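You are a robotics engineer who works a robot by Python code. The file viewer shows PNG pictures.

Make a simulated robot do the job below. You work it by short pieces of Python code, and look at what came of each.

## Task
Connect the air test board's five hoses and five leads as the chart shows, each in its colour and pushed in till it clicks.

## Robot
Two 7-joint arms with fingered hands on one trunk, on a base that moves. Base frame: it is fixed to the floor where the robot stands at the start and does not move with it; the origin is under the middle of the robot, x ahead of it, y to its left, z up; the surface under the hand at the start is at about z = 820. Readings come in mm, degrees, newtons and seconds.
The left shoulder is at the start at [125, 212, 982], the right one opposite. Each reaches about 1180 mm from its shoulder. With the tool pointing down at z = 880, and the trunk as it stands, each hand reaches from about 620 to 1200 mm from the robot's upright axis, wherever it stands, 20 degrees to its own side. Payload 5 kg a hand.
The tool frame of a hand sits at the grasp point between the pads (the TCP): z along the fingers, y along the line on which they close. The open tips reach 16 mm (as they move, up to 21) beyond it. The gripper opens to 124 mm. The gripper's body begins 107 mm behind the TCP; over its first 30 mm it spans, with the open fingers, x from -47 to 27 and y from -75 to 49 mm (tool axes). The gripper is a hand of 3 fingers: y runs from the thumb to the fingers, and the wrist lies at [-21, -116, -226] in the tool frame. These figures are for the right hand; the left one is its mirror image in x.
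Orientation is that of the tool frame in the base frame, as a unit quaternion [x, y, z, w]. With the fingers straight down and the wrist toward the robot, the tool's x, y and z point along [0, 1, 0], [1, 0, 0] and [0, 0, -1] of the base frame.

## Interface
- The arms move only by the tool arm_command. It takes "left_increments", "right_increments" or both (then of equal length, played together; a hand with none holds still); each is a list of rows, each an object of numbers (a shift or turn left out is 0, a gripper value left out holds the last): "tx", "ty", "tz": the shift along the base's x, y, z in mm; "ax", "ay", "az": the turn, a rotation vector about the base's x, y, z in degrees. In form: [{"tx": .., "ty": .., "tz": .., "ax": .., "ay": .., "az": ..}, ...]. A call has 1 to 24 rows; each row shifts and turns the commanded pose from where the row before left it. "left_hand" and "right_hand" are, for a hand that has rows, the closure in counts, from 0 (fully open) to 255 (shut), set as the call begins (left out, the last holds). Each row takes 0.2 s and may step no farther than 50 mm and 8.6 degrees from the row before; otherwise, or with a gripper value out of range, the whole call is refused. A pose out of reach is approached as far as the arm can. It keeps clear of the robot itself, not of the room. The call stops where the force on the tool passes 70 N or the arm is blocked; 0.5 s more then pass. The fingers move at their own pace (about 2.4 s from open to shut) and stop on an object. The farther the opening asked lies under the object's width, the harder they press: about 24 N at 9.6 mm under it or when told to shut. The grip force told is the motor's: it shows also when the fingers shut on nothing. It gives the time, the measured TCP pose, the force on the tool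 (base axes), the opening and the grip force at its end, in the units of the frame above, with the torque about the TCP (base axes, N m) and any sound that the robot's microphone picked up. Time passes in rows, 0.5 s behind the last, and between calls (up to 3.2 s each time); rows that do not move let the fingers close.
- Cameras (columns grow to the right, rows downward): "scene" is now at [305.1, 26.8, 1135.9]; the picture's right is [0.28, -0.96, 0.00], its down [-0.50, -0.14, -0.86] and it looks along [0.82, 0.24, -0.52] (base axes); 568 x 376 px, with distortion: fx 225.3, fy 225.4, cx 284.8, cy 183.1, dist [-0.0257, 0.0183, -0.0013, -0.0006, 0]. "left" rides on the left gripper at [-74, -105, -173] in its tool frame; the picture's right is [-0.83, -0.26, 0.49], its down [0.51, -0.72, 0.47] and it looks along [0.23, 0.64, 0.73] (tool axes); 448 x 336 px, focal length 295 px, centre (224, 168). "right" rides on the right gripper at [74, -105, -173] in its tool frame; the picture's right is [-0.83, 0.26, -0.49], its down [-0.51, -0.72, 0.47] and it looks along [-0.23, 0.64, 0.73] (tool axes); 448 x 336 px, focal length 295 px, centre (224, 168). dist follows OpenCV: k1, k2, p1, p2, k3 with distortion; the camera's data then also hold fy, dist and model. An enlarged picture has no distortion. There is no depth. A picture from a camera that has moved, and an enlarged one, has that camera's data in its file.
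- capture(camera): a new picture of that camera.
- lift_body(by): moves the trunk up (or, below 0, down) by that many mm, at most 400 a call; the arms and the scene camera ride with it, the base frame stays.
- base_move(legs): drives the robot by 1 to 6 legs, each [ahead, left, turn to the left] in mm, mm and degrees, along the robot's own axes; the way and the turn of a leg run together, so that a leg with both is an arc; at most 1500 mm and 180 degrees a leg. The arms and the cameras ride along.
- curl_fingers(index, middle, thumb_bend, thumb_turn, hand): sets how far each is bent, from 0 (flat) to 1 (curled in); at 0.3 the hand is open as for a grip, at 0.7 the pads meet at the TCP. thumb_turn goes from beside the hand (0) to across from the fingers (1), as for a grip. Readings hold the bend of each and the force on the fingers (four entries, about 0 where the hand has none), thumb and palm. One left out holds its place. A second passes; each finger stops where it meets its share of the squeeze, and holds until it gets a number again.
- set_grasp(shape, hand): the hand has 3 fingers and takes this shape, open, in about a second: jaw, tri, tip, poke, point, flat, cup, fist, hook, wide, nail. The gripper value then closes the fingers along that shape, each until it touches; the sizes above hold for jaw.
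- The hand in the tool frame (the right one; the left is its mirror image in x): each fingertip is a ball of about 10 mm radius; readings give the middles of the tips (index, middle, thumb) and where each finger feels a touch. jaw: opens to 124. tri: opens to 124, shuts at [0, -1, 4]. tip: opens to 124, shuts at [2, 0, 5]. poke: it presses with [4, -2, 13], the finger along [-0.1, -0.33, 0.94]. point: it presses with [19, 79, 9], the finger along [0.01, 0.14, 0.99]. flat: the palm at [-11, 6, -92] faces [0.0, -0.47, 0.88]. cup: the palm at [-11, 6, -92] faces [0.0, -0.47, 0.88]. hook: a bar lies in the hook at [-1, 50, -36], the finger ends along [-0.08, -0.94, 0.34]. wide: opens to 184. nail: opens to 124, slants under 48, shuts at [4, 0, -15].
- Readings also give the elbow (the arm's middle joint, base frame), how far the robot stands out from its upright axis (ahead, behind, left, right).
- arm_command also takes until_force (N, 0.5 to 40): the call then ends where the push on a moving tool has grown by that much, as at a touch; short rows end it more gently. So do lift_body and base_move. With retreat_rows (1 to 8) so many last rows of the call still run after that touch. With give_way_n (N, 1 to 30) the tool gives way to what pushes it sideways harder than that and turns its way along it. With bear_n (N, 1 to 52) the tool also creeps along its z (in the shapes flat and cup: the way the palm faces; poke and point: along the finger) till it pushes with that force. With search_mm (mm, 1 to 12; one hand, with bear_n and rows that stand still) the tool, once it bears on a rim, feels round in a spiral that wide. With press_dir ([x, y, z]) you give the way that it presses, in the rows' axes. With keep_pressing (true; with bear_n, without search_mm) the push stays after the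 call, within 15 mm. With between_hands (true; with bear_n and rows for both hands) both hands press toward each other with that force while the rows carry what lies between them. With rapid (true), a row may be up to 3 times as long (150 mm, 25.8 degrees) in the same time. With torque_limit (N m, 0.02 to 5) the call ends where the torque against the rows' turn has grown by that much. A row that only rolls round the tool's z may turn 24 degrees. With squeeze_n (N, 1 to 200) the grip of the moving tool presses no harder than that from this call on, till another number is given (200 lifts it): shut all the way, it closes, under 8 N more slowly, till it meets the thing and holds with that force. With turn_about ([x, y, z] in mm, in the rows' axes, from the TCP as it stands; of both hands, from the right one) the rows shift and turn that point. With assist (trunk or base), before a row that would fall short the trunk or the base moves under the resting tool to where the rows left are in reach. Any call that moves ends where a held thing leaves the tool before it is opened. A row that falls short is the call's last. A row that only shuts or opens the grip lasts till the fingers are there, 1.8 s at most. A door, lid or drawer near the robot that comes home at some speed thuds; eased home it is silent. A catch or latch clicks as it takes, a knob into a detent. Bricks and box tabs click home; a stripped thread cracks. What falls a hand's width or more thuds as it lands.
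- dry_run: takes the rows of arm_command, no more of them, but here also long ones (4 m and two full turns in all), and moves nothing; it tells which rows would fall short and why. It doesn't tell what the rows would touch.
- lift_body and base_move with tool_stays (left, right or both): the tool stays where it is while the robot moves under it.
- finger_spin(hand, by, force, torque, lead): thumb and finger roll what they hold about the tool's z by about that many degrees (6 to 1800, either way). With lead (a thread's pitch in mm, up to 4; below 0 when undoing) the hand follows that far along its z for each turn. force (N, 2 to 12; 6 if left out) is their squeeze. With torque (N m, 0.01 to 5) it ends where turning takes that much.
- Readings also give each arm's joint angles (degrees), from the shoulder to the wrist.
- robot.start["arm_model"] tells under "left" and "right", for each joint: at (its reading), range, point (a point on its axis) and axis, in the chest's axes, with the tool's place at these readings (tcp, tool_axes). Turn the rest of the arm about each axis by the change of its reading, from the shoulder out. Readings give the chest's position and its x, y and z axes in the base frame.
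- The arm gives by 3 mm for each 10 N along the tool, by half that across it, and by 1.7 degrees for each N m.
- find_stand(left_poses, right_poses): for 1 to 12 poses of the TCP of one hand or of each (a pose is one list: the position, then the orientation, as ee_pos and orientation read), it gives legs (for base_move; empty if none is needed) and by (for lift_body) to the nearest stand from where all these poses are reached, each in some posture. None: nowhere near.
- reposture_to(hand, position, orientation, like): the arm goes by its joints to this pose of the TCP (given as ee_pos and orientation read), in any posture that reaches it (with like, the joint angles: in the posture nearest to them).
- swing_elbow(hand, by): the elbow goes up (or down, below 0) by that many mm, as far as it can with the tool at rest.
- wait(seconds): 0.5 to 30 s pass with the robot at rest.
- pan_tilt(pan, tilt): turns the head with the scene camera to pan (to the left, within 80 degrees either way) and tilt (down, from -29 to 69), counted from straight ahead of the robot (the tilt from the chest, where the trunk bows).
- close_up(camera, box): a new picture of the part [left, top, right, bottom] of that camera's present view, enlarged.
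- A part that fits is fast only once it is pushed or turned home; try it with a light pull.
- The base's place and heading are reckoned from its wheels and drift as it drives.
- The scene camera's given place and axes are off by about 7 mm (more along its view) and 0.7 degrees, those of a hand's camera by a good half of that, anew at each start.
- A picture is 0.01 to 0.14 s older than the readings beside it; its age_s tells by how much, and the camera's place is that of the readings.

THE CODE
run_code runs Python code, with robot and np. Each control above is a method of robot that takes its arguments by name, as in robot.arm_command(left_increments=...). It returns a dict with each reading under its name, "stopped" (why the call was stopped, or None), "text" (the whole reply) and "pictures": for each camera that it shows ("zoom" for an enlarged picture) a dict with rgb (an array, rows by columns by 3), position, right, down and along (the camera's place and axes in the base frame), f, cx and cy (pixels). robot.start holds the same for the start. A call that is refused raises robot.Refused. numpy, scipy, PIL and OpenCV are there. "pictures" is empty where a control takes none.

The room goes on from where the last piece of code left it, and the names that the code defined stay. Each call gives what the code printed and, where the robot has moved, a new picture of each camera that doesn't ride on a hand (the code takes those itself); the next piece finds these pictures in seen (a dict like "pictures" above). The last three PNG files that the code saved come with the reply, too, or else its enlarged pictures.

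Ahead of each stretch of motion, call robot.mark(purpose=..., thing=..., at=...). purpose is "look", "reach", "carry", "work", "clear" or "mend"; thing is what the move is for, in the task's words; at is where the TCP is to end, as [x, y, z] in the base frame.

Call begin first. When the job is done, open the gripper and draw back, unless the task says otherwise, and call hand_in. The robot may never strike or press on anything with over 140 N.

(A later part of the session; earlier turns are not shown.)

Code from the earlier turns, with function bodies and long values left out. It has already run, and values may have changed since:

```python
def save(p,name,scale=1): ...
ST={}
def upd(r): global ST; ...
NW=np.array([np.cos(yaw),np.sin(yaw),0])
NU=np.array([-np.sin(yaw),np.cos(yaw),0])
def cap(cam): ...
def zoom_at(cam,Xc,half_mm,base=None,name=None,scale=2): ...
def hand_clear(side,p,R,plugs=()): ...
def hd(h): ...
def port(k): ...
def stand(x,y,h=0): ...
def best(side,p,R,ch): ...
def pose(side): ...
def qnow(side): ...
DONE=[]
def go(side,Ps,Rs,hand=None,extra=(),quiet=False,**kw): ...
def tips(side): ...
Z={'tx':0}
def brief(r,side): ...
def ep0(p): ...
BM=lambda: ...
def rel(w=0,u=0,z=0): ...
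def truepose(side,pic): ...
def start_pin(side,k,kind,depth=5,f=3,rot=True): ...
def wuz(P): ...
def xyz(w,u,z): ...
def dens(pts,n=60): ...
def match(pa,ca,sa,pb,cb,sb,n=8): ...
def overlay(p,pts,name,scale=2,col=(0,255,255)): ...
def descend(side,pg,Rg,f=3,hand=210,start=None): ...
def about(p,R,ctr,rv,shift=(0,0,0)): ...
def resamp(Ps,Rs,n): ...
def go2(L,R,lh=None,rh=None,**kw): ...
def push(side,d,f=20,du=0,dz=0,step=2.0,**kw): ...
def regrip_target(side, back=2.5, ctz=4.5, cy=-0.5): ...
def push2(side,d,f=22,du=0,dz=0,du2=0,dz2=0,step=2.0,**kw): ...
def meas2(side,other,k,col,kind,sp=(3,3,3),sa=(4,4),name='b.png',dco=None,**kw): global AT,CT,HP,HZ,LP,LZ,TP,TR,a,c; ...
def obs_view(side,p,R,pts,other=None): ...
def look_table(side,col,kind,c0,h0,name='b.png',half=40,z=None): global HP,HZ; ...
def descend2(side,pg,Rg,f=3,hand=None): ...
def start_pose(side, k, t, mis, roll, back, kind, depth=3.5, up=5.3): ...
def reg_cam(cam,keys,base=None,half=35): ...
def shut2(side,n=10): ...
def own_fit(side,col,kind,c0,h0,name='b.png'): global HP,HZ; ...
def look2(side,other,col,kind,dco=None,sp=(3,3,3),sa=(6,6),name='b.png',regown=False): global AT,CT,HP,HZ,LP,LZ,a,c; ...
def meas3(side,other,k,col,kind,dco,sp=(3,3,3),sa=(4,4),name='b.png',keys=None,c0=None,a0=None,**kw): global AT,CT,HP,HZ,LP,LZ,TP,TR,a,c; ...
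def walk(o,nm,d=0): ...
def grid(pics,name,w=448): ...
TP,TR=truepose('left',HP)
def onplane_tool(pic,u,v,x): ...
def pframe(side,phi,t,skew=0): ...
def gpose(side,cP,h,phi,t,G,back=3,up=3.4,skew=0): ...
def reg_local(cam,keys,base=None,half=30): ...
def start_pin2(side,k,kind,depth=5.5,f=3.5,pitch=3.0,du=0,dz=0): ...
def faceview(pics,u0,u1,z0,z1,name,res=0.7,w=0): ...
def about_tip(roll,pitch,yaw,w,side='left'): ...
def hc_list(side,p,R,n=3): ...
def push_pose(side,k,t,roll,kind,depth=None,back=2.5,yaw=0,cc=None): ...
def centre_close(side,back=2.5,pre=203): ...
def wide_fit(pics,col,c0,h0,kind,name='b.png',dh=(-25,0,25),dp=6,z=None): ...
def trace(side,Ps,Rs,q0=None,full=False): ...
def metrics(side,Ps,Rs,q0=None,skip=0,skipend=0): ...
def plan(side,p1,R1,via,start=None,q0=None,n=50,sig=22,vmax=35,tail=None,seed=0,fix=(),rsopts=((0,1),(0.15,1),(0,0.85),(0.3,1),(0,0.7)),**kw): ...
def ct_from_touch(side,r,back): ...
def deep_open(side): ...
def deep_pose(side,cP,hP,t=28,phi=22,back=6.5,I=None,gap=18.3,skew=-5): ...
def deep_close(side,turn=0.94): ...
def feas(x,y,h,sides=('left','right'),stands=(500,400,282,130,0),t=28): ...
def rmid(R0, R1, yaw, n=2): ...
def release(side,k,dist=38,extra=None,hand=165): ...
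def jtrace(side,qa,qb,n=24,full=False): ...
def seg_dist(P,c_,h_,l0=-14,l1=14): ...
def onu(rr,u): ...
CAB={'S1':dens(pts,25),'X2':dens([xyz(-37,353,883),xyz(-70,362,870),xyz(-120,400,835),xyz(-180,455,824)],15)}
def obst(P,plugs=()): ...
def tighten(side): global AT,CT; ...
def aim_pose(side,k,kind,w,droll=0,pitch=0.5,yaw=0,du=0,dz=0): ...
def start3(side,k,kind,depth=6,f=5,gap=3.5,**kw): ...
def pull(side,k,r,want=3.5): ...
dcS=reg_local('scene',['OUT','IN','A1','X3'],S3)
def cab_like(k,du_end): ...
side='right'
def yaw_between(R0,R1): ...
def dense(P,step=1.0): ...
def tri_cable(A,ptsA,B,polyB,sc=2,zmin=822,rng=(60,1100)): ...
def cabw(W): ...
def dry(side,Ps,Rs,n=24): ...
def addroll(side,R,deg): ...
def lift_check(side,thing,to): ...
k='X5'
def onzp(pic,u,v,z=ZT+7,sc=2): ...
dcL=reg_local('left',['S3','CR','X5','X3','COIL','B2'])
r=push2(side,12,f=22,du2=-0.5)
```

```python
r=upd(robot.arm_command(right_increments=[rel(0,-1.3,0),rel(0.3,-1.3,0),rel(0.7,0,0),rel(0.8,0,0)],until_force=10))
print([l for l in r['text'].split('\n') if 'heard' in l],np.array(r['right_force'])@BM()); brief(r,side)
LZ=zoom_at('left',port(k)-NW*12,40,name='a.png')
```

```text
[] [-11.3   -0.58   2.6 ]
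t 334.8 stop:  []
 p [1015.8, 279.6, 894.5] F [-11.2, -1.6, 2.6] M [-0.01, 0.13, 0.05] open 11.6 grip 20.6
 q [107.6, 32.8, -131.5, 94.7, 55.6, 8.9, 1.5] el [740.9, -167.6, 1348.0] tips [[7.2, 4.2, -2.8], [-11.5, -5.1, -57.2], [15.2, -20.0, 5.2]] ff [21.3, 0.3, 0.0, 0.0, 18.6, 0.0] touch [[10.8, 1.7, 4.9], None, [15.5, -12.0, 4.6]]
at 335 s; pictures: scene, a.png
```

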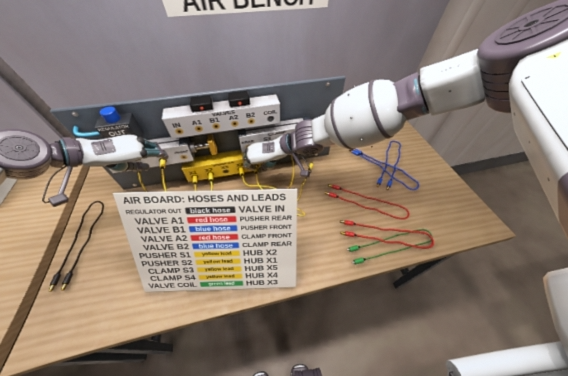

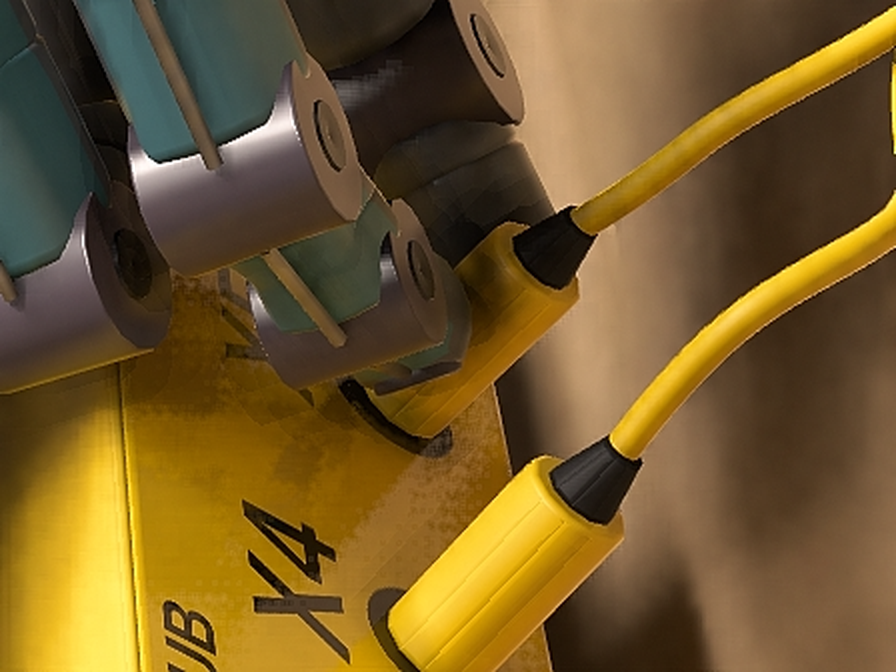

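```python
p,R=pose(side); dTP=TP-np.array([1012.0,281.6,895.4])
cc=port(k)-NW*(14+2.5)
g=cc-NW*15.5; pt=g-R@np.array([1.6,-0.5,4.4])-dTP
print((pt-p)@BM(), dTP)
robot.mark(purpose='mend',thing='yellow lead at HUB X5: grip further back',at=list(pt.round()))
r=upd(robot.arm_command(right_increments=[rel(-2.5),rel(-2.5)])); print(np.array(r['right_force'])@BM())
p,R=pose(side); d=(pt-p)@BM()
rws=[rel(0,0,0),rel(-1,0,0),rel(0,0,0)]+[rel((d[0]+1)/3,d[1]/3,d[2]/3)]*3
r=upd(robot.arm_command(right_increments=rws,right_hand=192)); brief(r,side)
CT=R.T@(cc-pose(side)[0]); AT=R.T@NW
meas3(side,'left',k,'yellow','lead',dcL,sp=(2,2,2),sa=(6,6),c0=cc,a0=NW)
```

```text
[-25.67  -5.11  -7.52] [-0.86  1.89  0.23]
[-2.03  0.89  2.9 ]
t 337.8 stop:  ['heard: snap']
 p [989.8, 272.6, 885.8] F [-1.0, 1.6, -0.8] M [0.01, 0.02, 0.0] open 26.4 grip 0.1
 q [103.6, 37.4, -126.4, 98.6, 54.4, 4.6, -2.5] el [722.4, -199.6, 1325.1] tips [[7.6, 5.8, -2.3], [-11.5, -5.1, -57.2], [15.0, -27.2, 4.8]] ff [2.4, 0.0, 0.1, 0.0, 0.0, 0.1] touch [[2.9, 3.1, 6.8], None, None]
reg right ['IN', 'A1', 'IN', 'A1', 'PF'] [-0.52 -0.66 -0.48 -0.   -0.01  0.02] rms 0.39
true-read [-0.99  0.02 -0.06]
fit shift [ 1.59 -2.8  -3.06 -5.69 -1.22] score 0.25 2nd [ 0.03 -0.06 -0.02 -0.07 -0.08]
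tip-port: w 7.97 u -5.07 z -3.55 axis yaw -5.7 pitch -1.2
CT [-14.18  -0.9   13.75] AT [-0.89 -0.02  0.45]
at 338 s; pictures: scene, b.png
```

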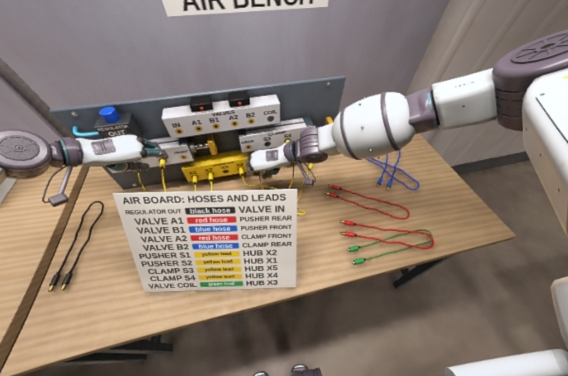

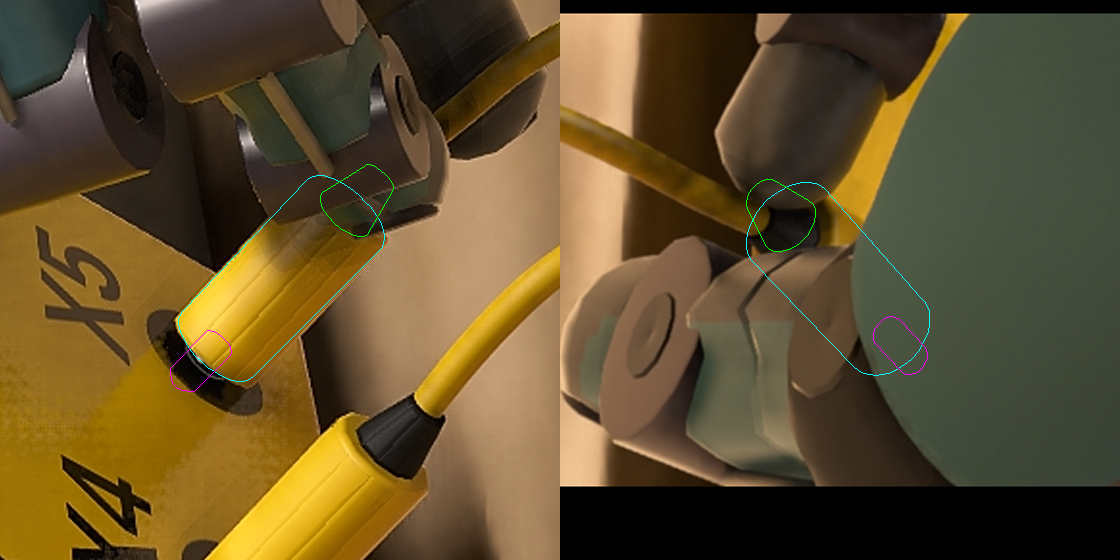

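```python
print(r['text'])
L=cap('left'); LZ=zoom_at('left',port(k)-NW*12+NU*20,45,L,name='a.png'); S=cap('scene'); zoom_at('scene',port(k)-NW*12+NU*20,60,S,name='b.png'); save(cap('right'),'c.png',2)
```

```text
clock: 337.8
left_ee_pos: [956.1, 568.8, 1021.4]
left_orientation: [0.95, 0.13, 0.252, 0.135]
left_force: [-0.3, -0.5, -0.1]
left_moment: [0.04, -0.02, 0.0]
left_opening: 43.5
left_grip_force: 0.2
left_shape: tip
left_bend: [0.55, 0.93, 0.56, 1.0]
left_finger forces: [0.1, 0.0, 0.1, 0.0, 0.0, 0.1]
left_fingertips: [[-1.0, 31.5, 5.4], [12.5, -3.9, -57.0], [-0.3, -33.6, 3.3]]
left_joint angles: [72.4, 75.1, -74.1, 110.1, 120.5, -24.6, -79.8]
left_elbow: [460.6, 945.6, 1273.1]
right_ee_pos: [989.8, 272.6, 885.8]
right_orientation: [0.025, 0.966, 0.133, 0.221]
right_force: [-1.0, 1.6, -0.8]
right_moment: [0.01, 0.02, 0.0]
right_opening: 26.4
right_grip_force: 0.1
right_shape: tip
right_bend: [0.73, 0.93, 0.63, 0.95]
right_finger forces: [2.4, 0.0, 0.1, 0.0, 0.0, 0.1]
right_fingertips: [[7.6, 5.8, -2.3], [-11.5, -5.1, -57.2], [15.0, -27.2, 4.8]]
right_touch: [[2.9, 3.1, 6.8], -, -]
right_joint angles: [103.6, 37.4, -126.4, 98.6, 54.4, 4.6, -2.5]
right_elbow: [722.4, -199.6, 1325.1]
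right joints allow a turn about the tool's z of: [210.0, -250.0]
trunk travel left (down, up): [-532.0, 31.0]
robot x, y, heading: [296.4, 281.9, 0.0]
stands out: [712.0, 260.0, 749.0, 575.0]
chest position: [305.7, 279.6, 1352.2]
chest axes: [[0.97, 0.0004, -0.2433], [-0.0004, 1.0, 0.0], [0.2433, 0.0001, 0.97]]
head pan, tilt: [-8.0, 52.0]
heard: snap
at 338 s; pictures: a.png, b.png, c.png
```

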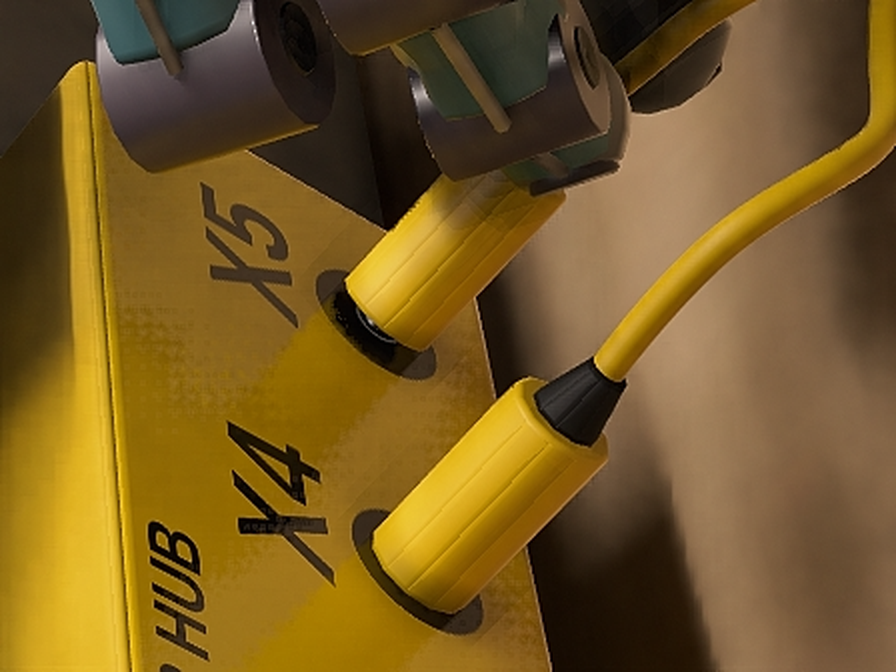

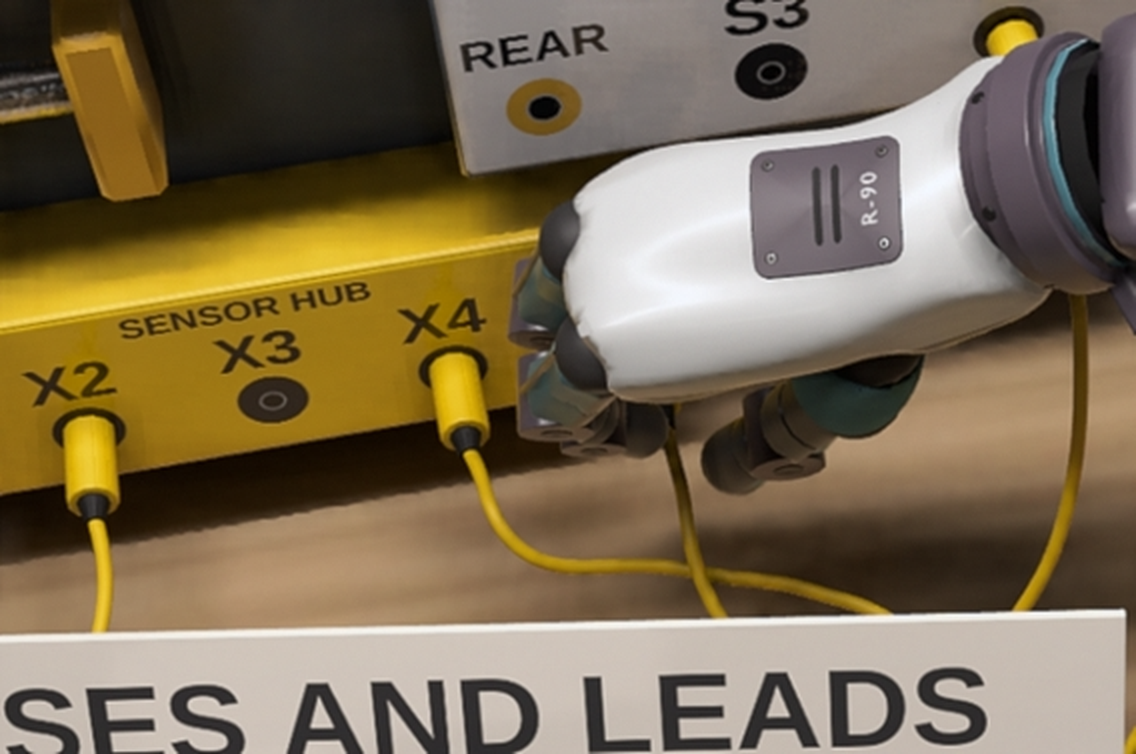

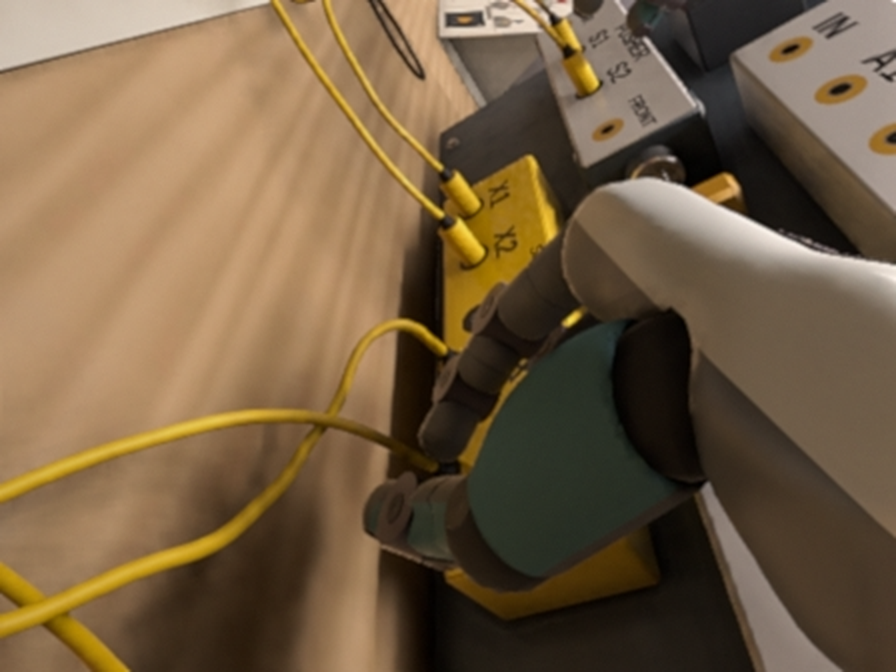

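```python
p,R=pose(side); dTP=TP-p
T=np.array(ST['right_fingertips']); 
def relplug(side,k,dTP=np.zeros(3)):
    return [((t+dTP-port(k))@BM()).round(1) for t in tips(side)]
print(relplug(side,k,dTP))
I_=relplug(side,k,dTP)[0]
du=17.2-I_[1]; dz=2.0-I_[2]; print(du,dz)
r=upd(robot.arm_command(right_increments=[rel(0,du/2,dz/2),rel(0,du/2,dz/2)])); brief(r,side); print(relplug(side,k,dTP))
L=cap('left'); LZ=zoom_at('left',port(k)-NW*12+NU*20,45,L,name='a.png')
```

```text
[array([-41. ,   4.4,   3.5]), array([-49.8, -20.9,  56.2]), array([-46.9, -24.4, -14.6])]
12.799999999999999 -1.5
t 338.7 stop:  []
 p [990.9, 284.7, 883.7] F [0.0, 0.1, -0.3] M [-0.05, 0.0, -0.03] open 26.2 grip 0.1
 q [102.0, 36.8, -124.3, 98.3, 54.3, 2.9, -2.9] el [722.2, -194.2, 1313.9] tips [[6.4, 13.6, 2.1], [-11.5, -5.1, -57.2], [9.4, -27.0, 5.0]] ff [0.1, 0.0, 0.0, 0.0, 0.1, 0.1] touch None
[array([-35.2,  24.6,   0.2]), array([-47.5,  -9. ,  54.1]), array([-39.6, -13.3, -14.5])]
at 339 s; pictures: scene, a.png
```

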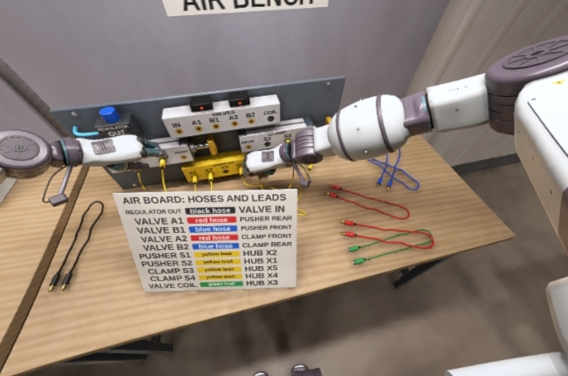

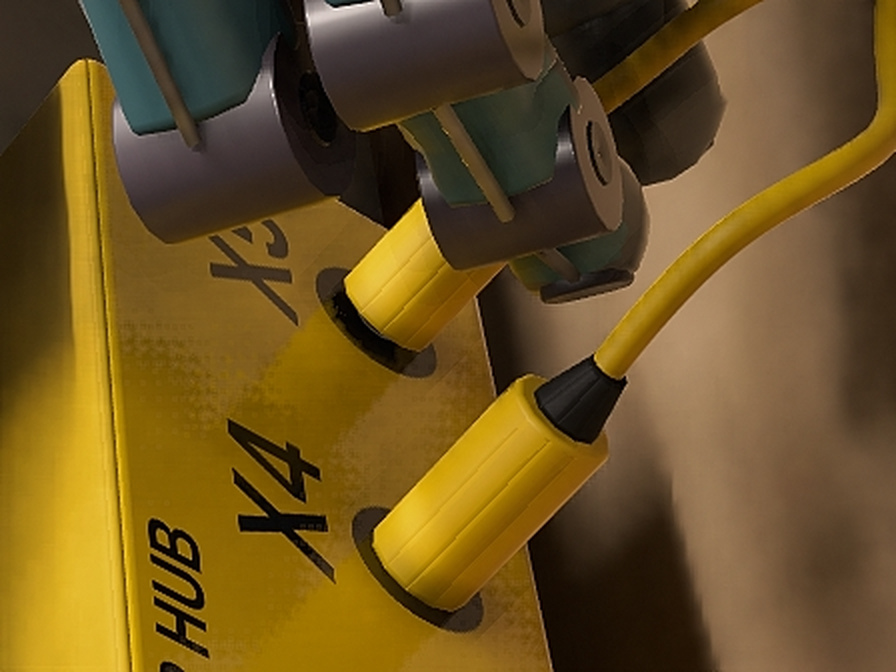

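```python
r=upd(robot.arm_command(right_increments=[rel(0,-3.5,1),rel(0,-3.5,1),Z,Z])); brief(r,side); print(relplug(side,k,dTP), r['right_bend'])
p,R=pose(side); print('tip pinch point rel port',((p+dTP+R@np.array([1.6,-0.5,4.4])-port(k))@BM()).round(1))
```

```text
t 339.9 stop:  []
 p [989.9, 277.2, 886.2] F [-0.2, 0.0, 0.1] M [0.0, -0.02, -0.01] open 30.1 grip 0.0
 q [103.0, 37.1, -125.6, 98.5, 54.3, 4.0, -2.4] el [724.5, -196.6, 1319.3] tips [[2.4, 24.7, 5.1], [-11.5, -5.1, -57.2], [-0.6, -25.8, 4.1]] ff [0.0, 0.0, 0.0, 0.0, 0.1, 0.1] touch None
[array([-31.1,  27.7,   4.7]), array([-49.3, -16.3,  56.6]), array([-32.7, -21.6,  -6.7])] [0.59, 0.93, 0.61, 1.0]
tip pinch point rel port [-32.6   3.2  -1.1]
at 340 s; pictures: scene
```

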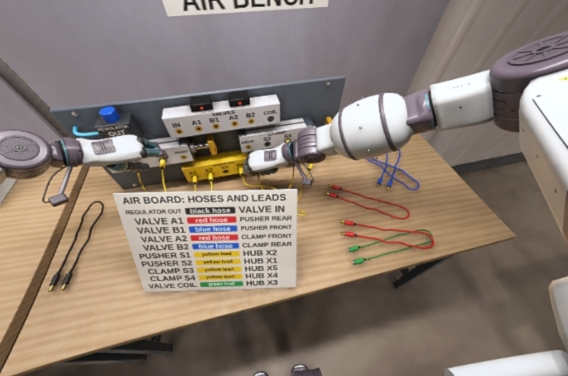

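```python
meas3(side,'left',k,'yellow','lead',dcL,sp=(1.5,0.8,0.8),sa=(3,3),c0=port(k)-NW*16,a0=NW)
robot.mark(purpose='work',thing='yellow lead into HUB X5',at=list((pose(side)[0]+NW*4).round()))
c=port(k)-NW*16; a=NW.copy()
r=centre_close(side,back=15,pre=203)
LZ=zoom_at('left',port(k)-NW*12+NU*20,45,name='a.png')
```

```text
reg right ['IN', 'A1', 'IN', 'A1', 'PF', 'X3'] [ 0.26 -0.17 -0.46  0.02  0.03 -0.01] rms 0.16
true-read [-0.2  -0.18  0.56]
fit shift [ 0.1   0.51 -1.36  2.64  2.94] score 0.19 2nd [0.02 0.08 0.01 0.16 0.06]
tip-port: w 7.05 u 1.57 z -0.18 axis yaw 2.6 pitch 2.9
CT [-12.62  -1.86  11.94] AT [-0.9   0.13  0.42]
 shift [ 0.84 -2.95  0.44]
t 342.2 stop:  []
 p [991.2, 274.4, 885.3] F [0.1, -0.4, 0.2] M [0.03, -0.01, -0.05] open 13.8 grip 10.9
 q [103.4, 37.1, -126.1, 98.4, 54.2, 4.3, -2.2] el [725.8, -198.7, 1322.7] tips [[2.5, 12.9, 5.0], [-11.8, -5.5, -59.3], [0.0, -17.8, 2.6]] ff [8.7, 0.0, 0.1, 0.0, 9.1, 0.1] touch [[0.3, 6.2, 4.8], None, [-0.4, -9.5, 5.0]]
at 342 s; pictures: scene, b.png, a.png
```

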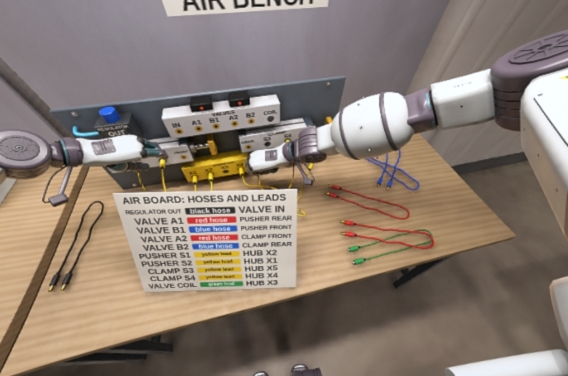

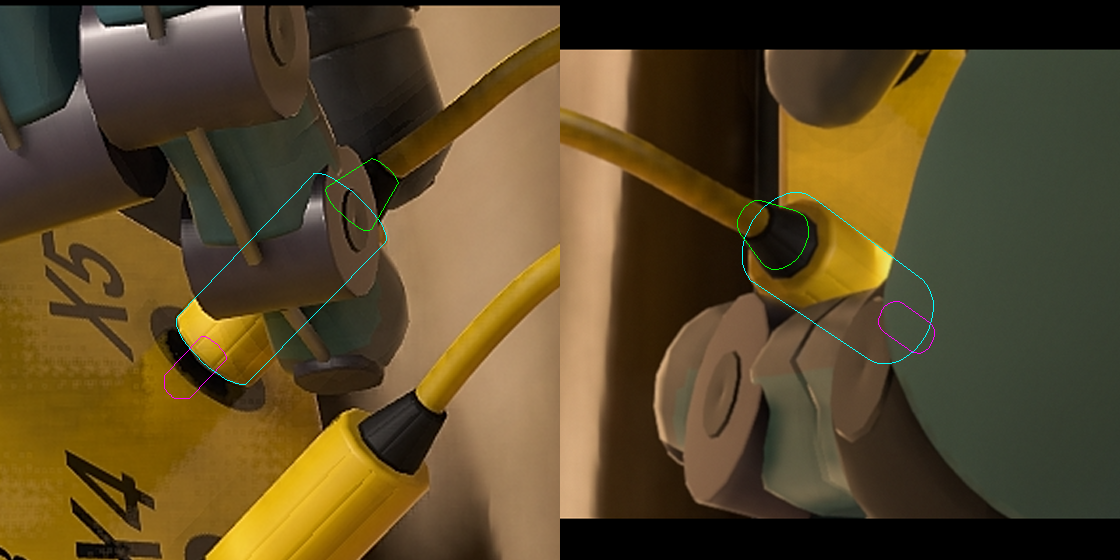

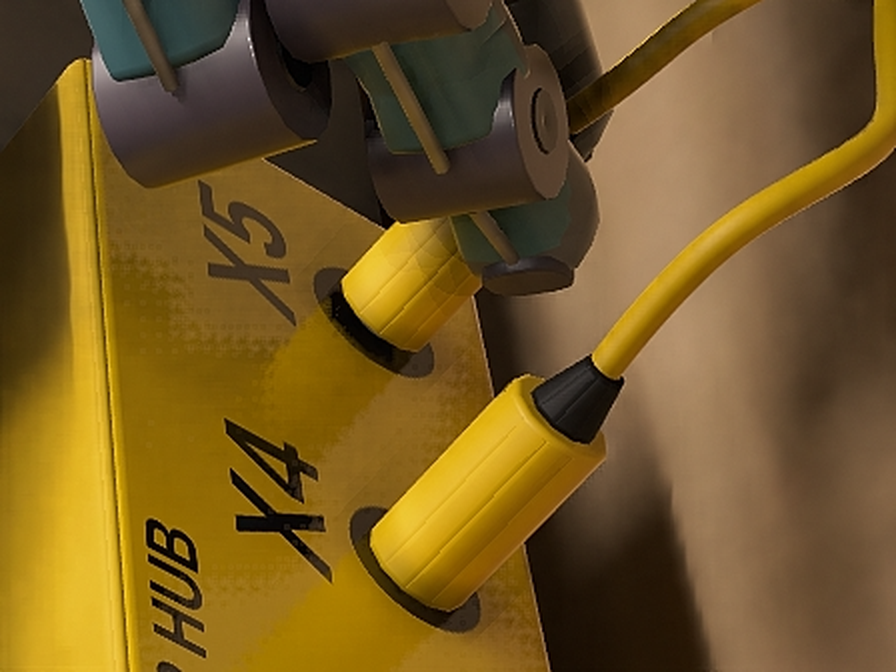

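```python
r=upd(robot.arm_command(right_increments=[Z])); print(r['right_grip_force'])
r=push2(side,9,f=22,step=1.5)
LZ=zoom_at('left',port(k)-NW*12+NU*20,45,name='a.png')
```

```text
12.3
stop None [] F(wuz) [-14.71   0.54   1.9 ] M [-0.02, 0.11, -0.03] open 11.3 grip 24.0 p [994.3, 275.2, 886.3] tips [3.8, 12.3, 4.4] [1.7, -15.5, 3.5] ff [23.4, 0.0, 0.1, 0.0, 23.7, 0.1]
at 345 s; pictures: scene, a.png
```

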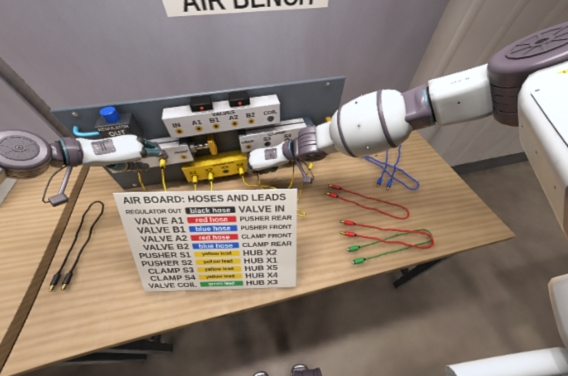

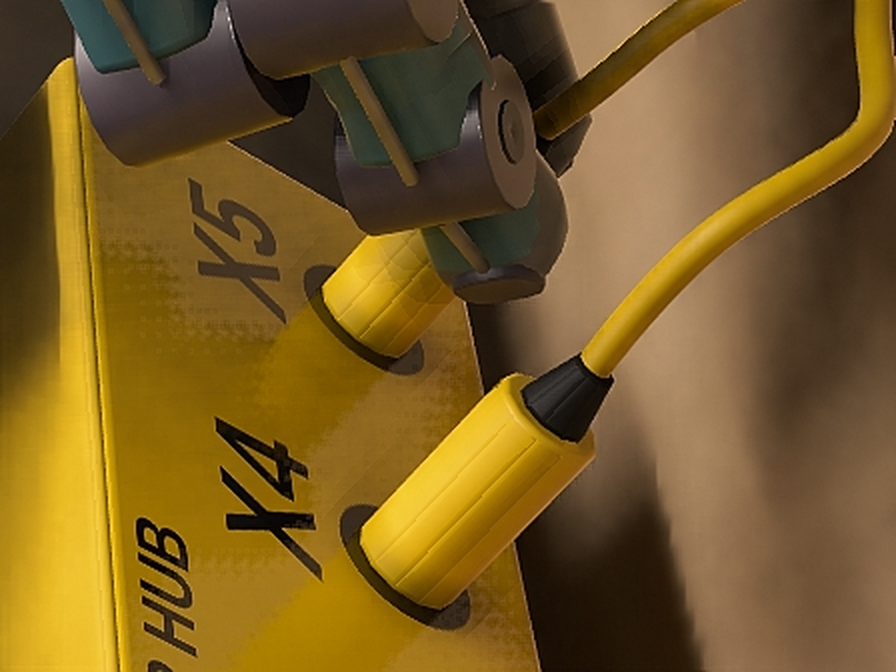

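```python
r=pull(side,k,r,want=4.5)
LZ=zoom_at('left',port(k)-NW*12+NU*20,45,name='a.png')
```

```text
stop None [] F(wuz) [ 0.34 -0.63  0.1 ] M [-0.01, 0.02, -0.01] open 10.4 grip 12.0 p [990.3, 273.1, 885.9] tips [4.9, 9.5, 3.9] [-0.6, -15.2, 3.0] ff [12.1, 0.0, 0.0, 0.0, 10.2, 0.0]
at 346 s; pictures: scene, a.png
```

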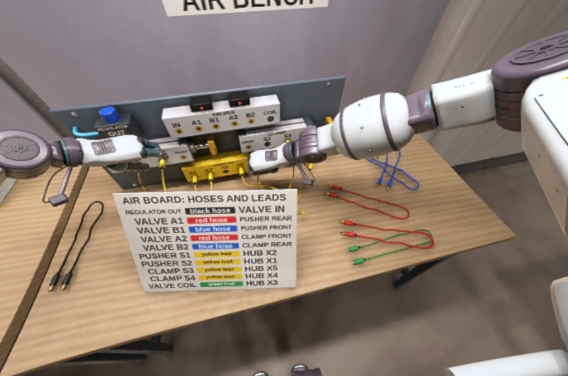

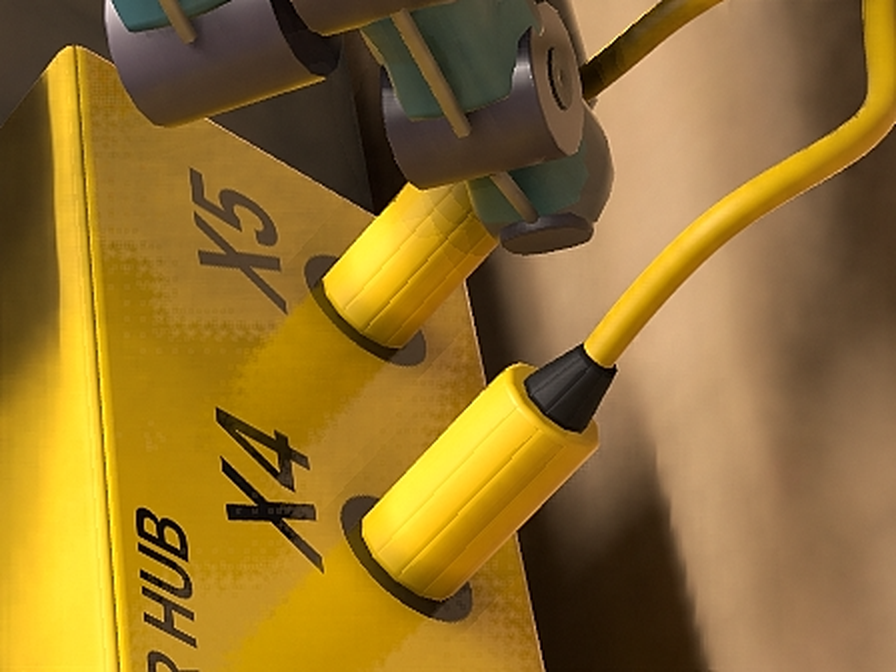

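```python
robot.mark(purpose='work',thing='yellow lead: light pull at HUB X5',at=list((pose(side)[0]+NW*10).round()))
p,R=pose(side); d=(port(k)-NW*21-(p+np.array([-0.2,-0.18,0.56])+R@np.array([1.6,-1.5,4.2])))@BM(); print(d)
r=upd(robot.arm_command(right_increments=[Z,Z,rel(*(d/3)),rel(*(d/3)),rel(*(d/3))],right_hand=205)); brief(r,side)
r=upd(robot.arm_command(right_increments=[Z],right_hand=255)); r=upd(robot.arm_command(right_increments=[Z])); brief(r,side)
r=pull(side,k,r,want=6)
LZ=zoom_at('left',port(k)-NW*12+NU*20,45,name='a.png')
```

```text
[10.98  2.17  0.84]
t 348.2 stop:  []
 p [1001.2, 278.0, 887.0] F [0.3, 0.1, 0.8] M [-0.01, 0.01, -0.01] open 26.3 grip 0.0
 q [104.5, 35.6, -127.6, 96.8, 54.2, 5.7, -0.7] el [729.1, -185.3, 1328.7] tips [[2.2, 22.0, 5.3], [-13.1, -3.7, -56.7], [-0.3, -22.7, 3.0]] ff [0.0, 0.0, 0.0, 0.0, 0.0, 0.0] touch None
t 350.4 stop:  []
 p [999.7, 278.4, 886.7] F [-4.5, 0.9, -0.4] M [-0.05, 0.05, 0.04] open 9.8 grip 23.6
 q [104.4, 35.6, -127.6, 97.0, 54.2, 5.6, -0.7] el [729.1, -185.3, 1328.7] tips [[3.1, 8.4, 3.8], [-12.7, -4.2, -68.0], [-1.5, -18.4, 3.1]] ff [23.5, 0.0, 0.0, 0.1, 22.7, 0.0] touch [[2.3, 2.9, 4.0], None, [-1.3, -11.5, 3.7]]
stop None [] F(wuz) [ 6.39  1.83 -0.4 ] M [-0.01, 0.02, 0.05] open 8.2 grip 24.5 p [999.8, 277.7, 886.0] tips [3.1, 10.1, 5.4] [-3.4, -18.0, 2.9] ff [21.8, 0.1, 0.0, 0.1, 20.8, 0.0]
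at 351 s; pictures: scene, a.png
```

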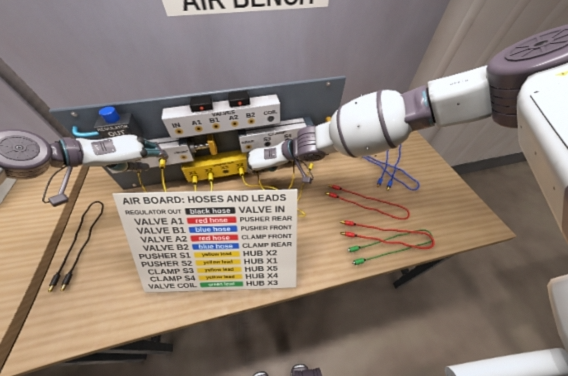

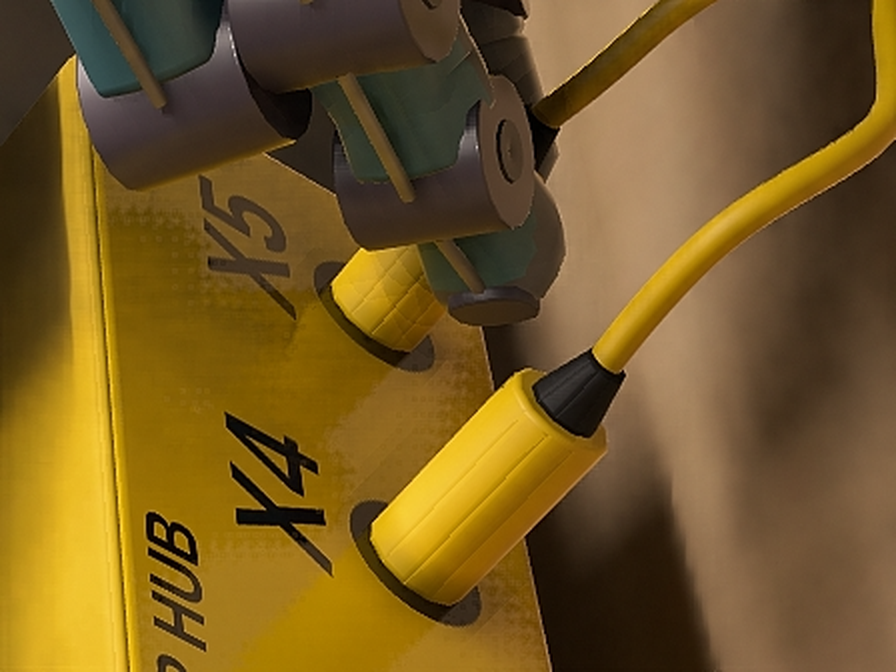

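```python
DONE.append('X5')
p,R=pose(side); p2=p+NW*1.5-R[:,2]*34-NW*8-R[:,1]*4
print([hand_clear(side,p+(p2-p)*f,R,DONE[:-1])['plugs'] for f in (0,0.3,0.6,1)],[hand_clear(side,p+(p2-p)*f,R,DONE[:-1])['cable'] for f in (0,0.3,0.6,1)])
L=cap('left'); save(L,'a.png',2); S=cap('scene'); zoom_at('scene',xyz(-80,0,840),200,S,'b.png')
```

```text
[(22, 1), (28, 1), (36, 1), (46, 10)] [(34, 0), (41, 1), (48, 1), (47, 10)]
at 351 s; pictures: a.png, b.png
```

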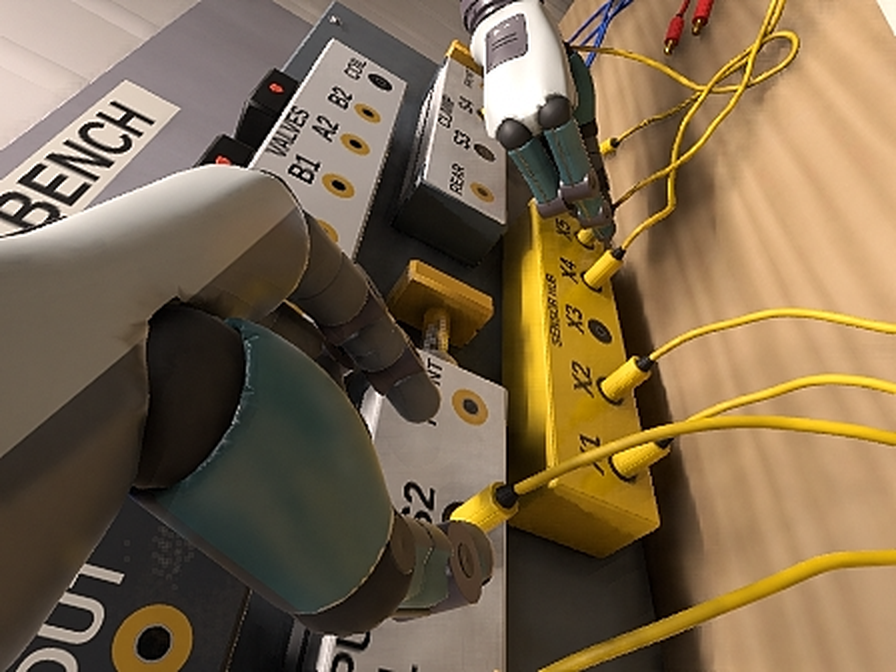

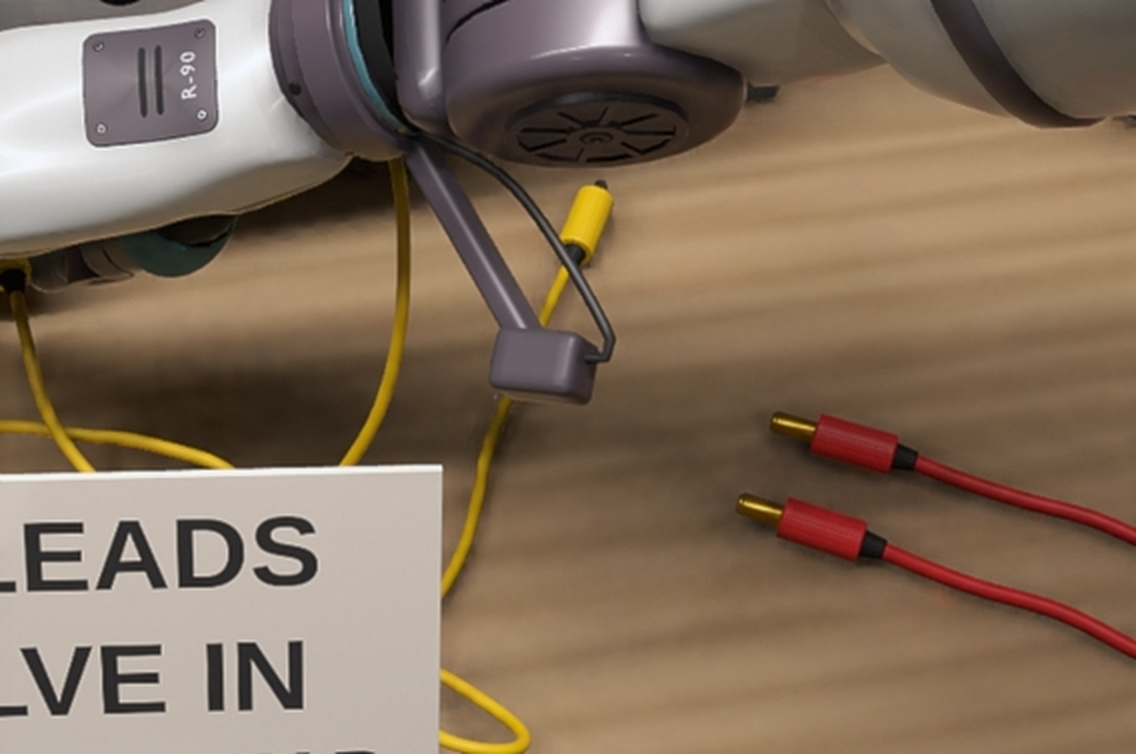

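```python
S['dc']=dcS; c0=onzp(L,606,147); print(wuz(c0))
A=zoom_at('scene',c0,40,S); A['dc']=dcS; dcL=reg_local('left',['S3','CR','X3','COIL','B2'],L); B=zoom_at('left',c0,40,L); B['dc']=dcL
cP,hP=wide_fit([A,B],'yellow',c0,-28,'lead',dh=(-12,0,12)); print(wuz(cP))
for t,phi in ((28,22),(34,22)):
    pg,Rg,ct,at=deep_pose(side,cP,hP,I=np.array([8.2,-6.5,-7.2]),back=9.5,t=t,phi=phi); print(hand_clear(side,pg,Rg,DONE),hc_list(side,pg,Rg),best(side,pg,Rg,stand(296.5,282)))
```

```text
[ -3.06 -34.81 828.2 ]
reg left ['CR', 'S3', 'CR', 'S3', 'X3', 'B2', 'COIL', 'B2', 'COIL'] [ 0.11  0.03 -0.3  -0.01  0.03 -0.02] rms 0.17
plug [1039.02   58.87  828.37] heading -29.0 score 0.34
[ -3.07 -31.51 828.2 ]
{'table': (4, 12), 'board': (-4, 7), 'chart': (162, 16), 'plugs': (15, 0), 'cable': (28, 2)} [(7, -3.8), (13, -2.7), (3, 2.2)] (88, 40, array([ 43.,  25., -33.,  92.,  23., -75., -38.]), array([ 570., -114.,  982.]))
{'table': (4, 12), 'board': (-1, 13), 'chart': (140, 16), 'plugs': (12, 0), 'cable': (23, 2)} [(13, -0.8), (7, 1.0), (3, 11.0)] (100, 49, array([ 68.,  41., -78.,  95.,  30., -60.,  -6.]), array([ 643., -219., 1137.]))
at 351 s; pictures: b.png
```

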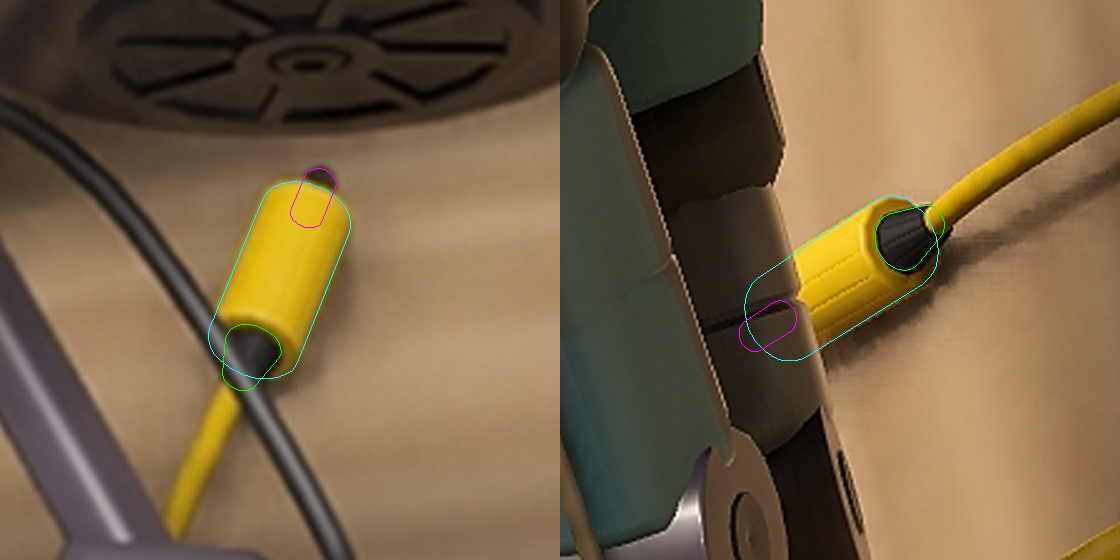

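```python
Iop=np.array([8.2,-6.5,-7.2])
for t in (28,34,40):
    for dh_ in (0,8,16,24):
        pg,Rg,ct,at=deep_pose(side,cP,hP+dh_,I=Iop,back=9.5,t=t,phi=22); hc=hand_clear(side,pg,Rg,DONE)
        print(t,dh_,hc_list(side,pg,Rg),hc['plugs'],hc['cable'],hc['table'],'| +20:',hc_list(side,pg+[0,0,20],Rg,2),hand_clear(side,pg+[0,0,20],Rg,DONE)['plugs'])
```

```text
28 0 [(7, -3.8), (13, -2.7), (3, 2.2)] (15, 0) (28, 2) (4, 12) | +20: [(3, -8.3), (7, -3.8)] (14, 2)
28 8 [(13, 6.1), (3, 7.3), (7, 8.1)] (24, 0) (35, 2) (4, 12) | +20: [(3, 0.0), (13, 6.1)] (18, 3)
28 16 [(3, 13.5), (13, 15.6), (7, 20.6)] (31, 3) (44, 2) (4, 12) | +20: [(3, 8.1), (5, 12.3)] (20, 3)
28 24 [(3, 20.1), (13, 25.5), (1, 30.0)] (34, 3) (49, 3) (4, 12) | +20: [(5, 15.6), (3, 15.7)] (24, 3)
34 0 [(13, -0.8), (7, 1.0), (3, 11.0)] (12, 0) (23, 2) (4, 12) | +20: [(13, -0.8), (7, 1.0)] (13, 2)
34 8 [(13, 8.1), (7, 13.3), (3, 17.7)] (24, 0) (31, 2) (4, 12) | +20: [(13, 8.1), (3, 10.8)] (16, 3)
34 16 [(13, 17.7), (3, 24.9), (7, 26.0)] (31, 3) (41, 2) (4, 12) | +20: [(5, 16.0), (13, 17.7)] (19, 3)
34 24 [(13, 27.7), (3, 31.9), (5, 38.6)] (35, 3) (47, 4) (4, 12) | +20: [(5, 21.4), (3, 27.2)] (24, 3)
40 0 [(13, 1.2), (7, 5.8), (12, 14.0)] (15, 1) (18, 0) (4, 12) | +20: [(13, 1.2), (7, 5.8)] (12, 3)
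40 8 [(13, 10.3), (7, 18.4), (12, 23.6)] (26, 1) (28, 2) (4, 12) | +20: [(13, 10.3), (5, 17.3)] (15, 3)
40 16 [(13, 19.9), (7, 31.3), (12, 33.5)] (33, 3) (40, 2) (4, 12) | +20: [(13, 19.9), (5, 21.9)] (19, 3)
40 24 [(13, 29.9), (17, 42.4), (12, 43.5)] (39, 3) (46, 4) (4, 12) | +20: [(5, 28.5), (13, 29.9)] (27, 3)
at 351 s; pictures: none, as the robot has not moved
```

```python
r=release(side,'X5',dist=36,hand=170)
CAB['X5']=cabw([(-36,188,880),(-70,186,868),(-110,172,848),(-160,140,835),(-220,100,830)])
CAB['X4']=cabw([(-36,243,880),(-60,240,868),(-85,215,845),(-110,170,835),(-150,110,835)])
pg,Rg,ct,at=deep_pose(side,cP,hP+10,I=Iop,back=8,t=32,phi=22)
p1=pg+[0,0,20]-hd(hP+5)*14; print(hc_list(side,p1,Rg),hc_list(side,pg,Rg))
via=[xyz(-110,170,1020),xyz(-130,-30,1030),xyz(-100,-45,880)]
s=plan(side,p1,Rg,via,n=50,vmax=35,sig=15)
Q=trace(side,*s); print(np.c_[np.array([wuz(x) for x in s[0]])[-len(Q):].round(),Q.round()])
```

```text
t 352.9 stop:  []
 p [972.8, 264.0, 917.2] F [-0.8, 0.0, -0.2] M [-0.01, -0.05, 0.01] open 40.6 grip 0.0
 q [106.3, 40.5, -126.1, 103.7, 53.5, 2.2, -1.3] el [709.3, -220.1, 1341.9] tips [[1.1, 30.9, 5.2], [-12.6, -3.8, -60.2], [0.4, -31.9, 3.4]] ff [0.1, 0.1, 0.0, 0.0, 0.0, 0.0] touch None
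[(5, 15.5), (3, 20.2), (13, 20.6)] [(13, 8.4), (7, 13.3), (3, 14.7)]
rs (0, 1) via [array([-98., 171., 977.]), array([-132.,  -39.,  986.]), array([-98., -64., 875.])]
n 14 {'table': (24, 12, 'r14'), 'board': (16, 5, 'r14'), 'plugs': (11, 3, 'r14'), 'cable': (24, 4, 'r14'), 'margin': (19, 3, 'r8')} dq 7 q [ 102.   40. -122.   99.   41.  -40.    9.]
n 14 {'table': (24, 12, 'r14'), 'board': (16, 5, 'r14'), 'plugs': (11, 3, 'r14'), 'cable': (24, 4, 'r14'), 'margin': (19, 3, 'r8')} dq 7 q [ 102.   40. -122.   99.   41.  -40.    9.]
[[ -50.  179.  917.  106.   40. -126.  104.   54.    2.   -1.]
 [ -58.  176.  927.  106.   42. -124.  106.   53.   -1.   -1.]
 [ -76.  164.  947.  106.   46. -121.  111.   52.   -8.   -1.]
 [ -91.  139.  962.  108.   49. -121.  115.   52.  -14.   -1.]
 [-101.  109.  969.  110.   52. -122.  118.   52.  -17.   -1.]
 [-108.   78.  971.  112.   54. -124.  119.   52.  -19.   -2.]
 [-113.   46.  967.  114.   57. -126.  120.   52.  -21.   -3.]
 [-115.   14.  959.  115.   58. -127.  120.   52.  -23.   -4.]
 [-114.  -14.  944.  114.   59. -127.  119.   49.  -25.   -3.]
 [-106.  -36.  921.  111.   59. -126.  117.   45.  -29.   -0.]
 [ -88.  -43.  896.  108.   56. -125.  113.   41.  -32.    4.]
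 [ -64.  -38.  875.  105.   51. -124.  109.   39.  -36.    7.]
 [ -38.  -26.  861.  103.   46. -123.  105.   39.  -38.    8.]
 [ -14.  -12.  851.  102.   42. -122.  101.   40.  -40.    9.]
 [  -3.   -5.  848.  102.   40. -122.   99.   41.  -40.    9.]]
at 353 s; pictures: scene
```

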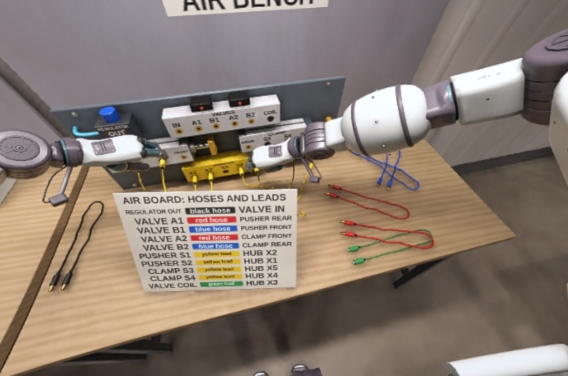

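```python
robot.mark(purpose='reach',thing='yellow lead (X5), other plug',at=list(pg.round()))
r=deep_open(side)
r=go(side,*s)
HP=cap(side); HZ=zoom_at(side,cP,45,HP); cP2,hP2=wide_fit([HZ],'yellow',cP,hP,'lead',dh=(0,),dp=3); print(cP2-cP,hP2-hP)
save(cap('left'),'a.png',2)
```

```text
354.2 [0.76, 0.93, 0.57, 0.94] [[8.3, -6.1, -7.0], [-13.5, -4.1, -57.3], [13.7, -44.5, 4.0]]
t 357.4 stop:  []
 p [1036.9, 85.8, 848.9] F [1.3, -1.0, 0.2] M [-0.02, 0.02, -0.01] open 25.6 grip 0.1
 q [100.5, 40.5, -120.2, 98.5, 41.2, -41.2, 7.6] el [707.0, -218.4, 1309.3] tips [[8.3, -6.1, -7.0], [-13.5, -4.1, -57.3], [13.7, -44.5, 4.0]] ff [0.1, 0.0, 0.1, 0.0, 0.1, 0.0] touch None
plug [1039.73   58.89  828.24] heading -27.5 score 0.37
[0.72 0.02 0.  ] 1.5546841366251165
at 357 s; pictures: scene, b.png, a.png
```

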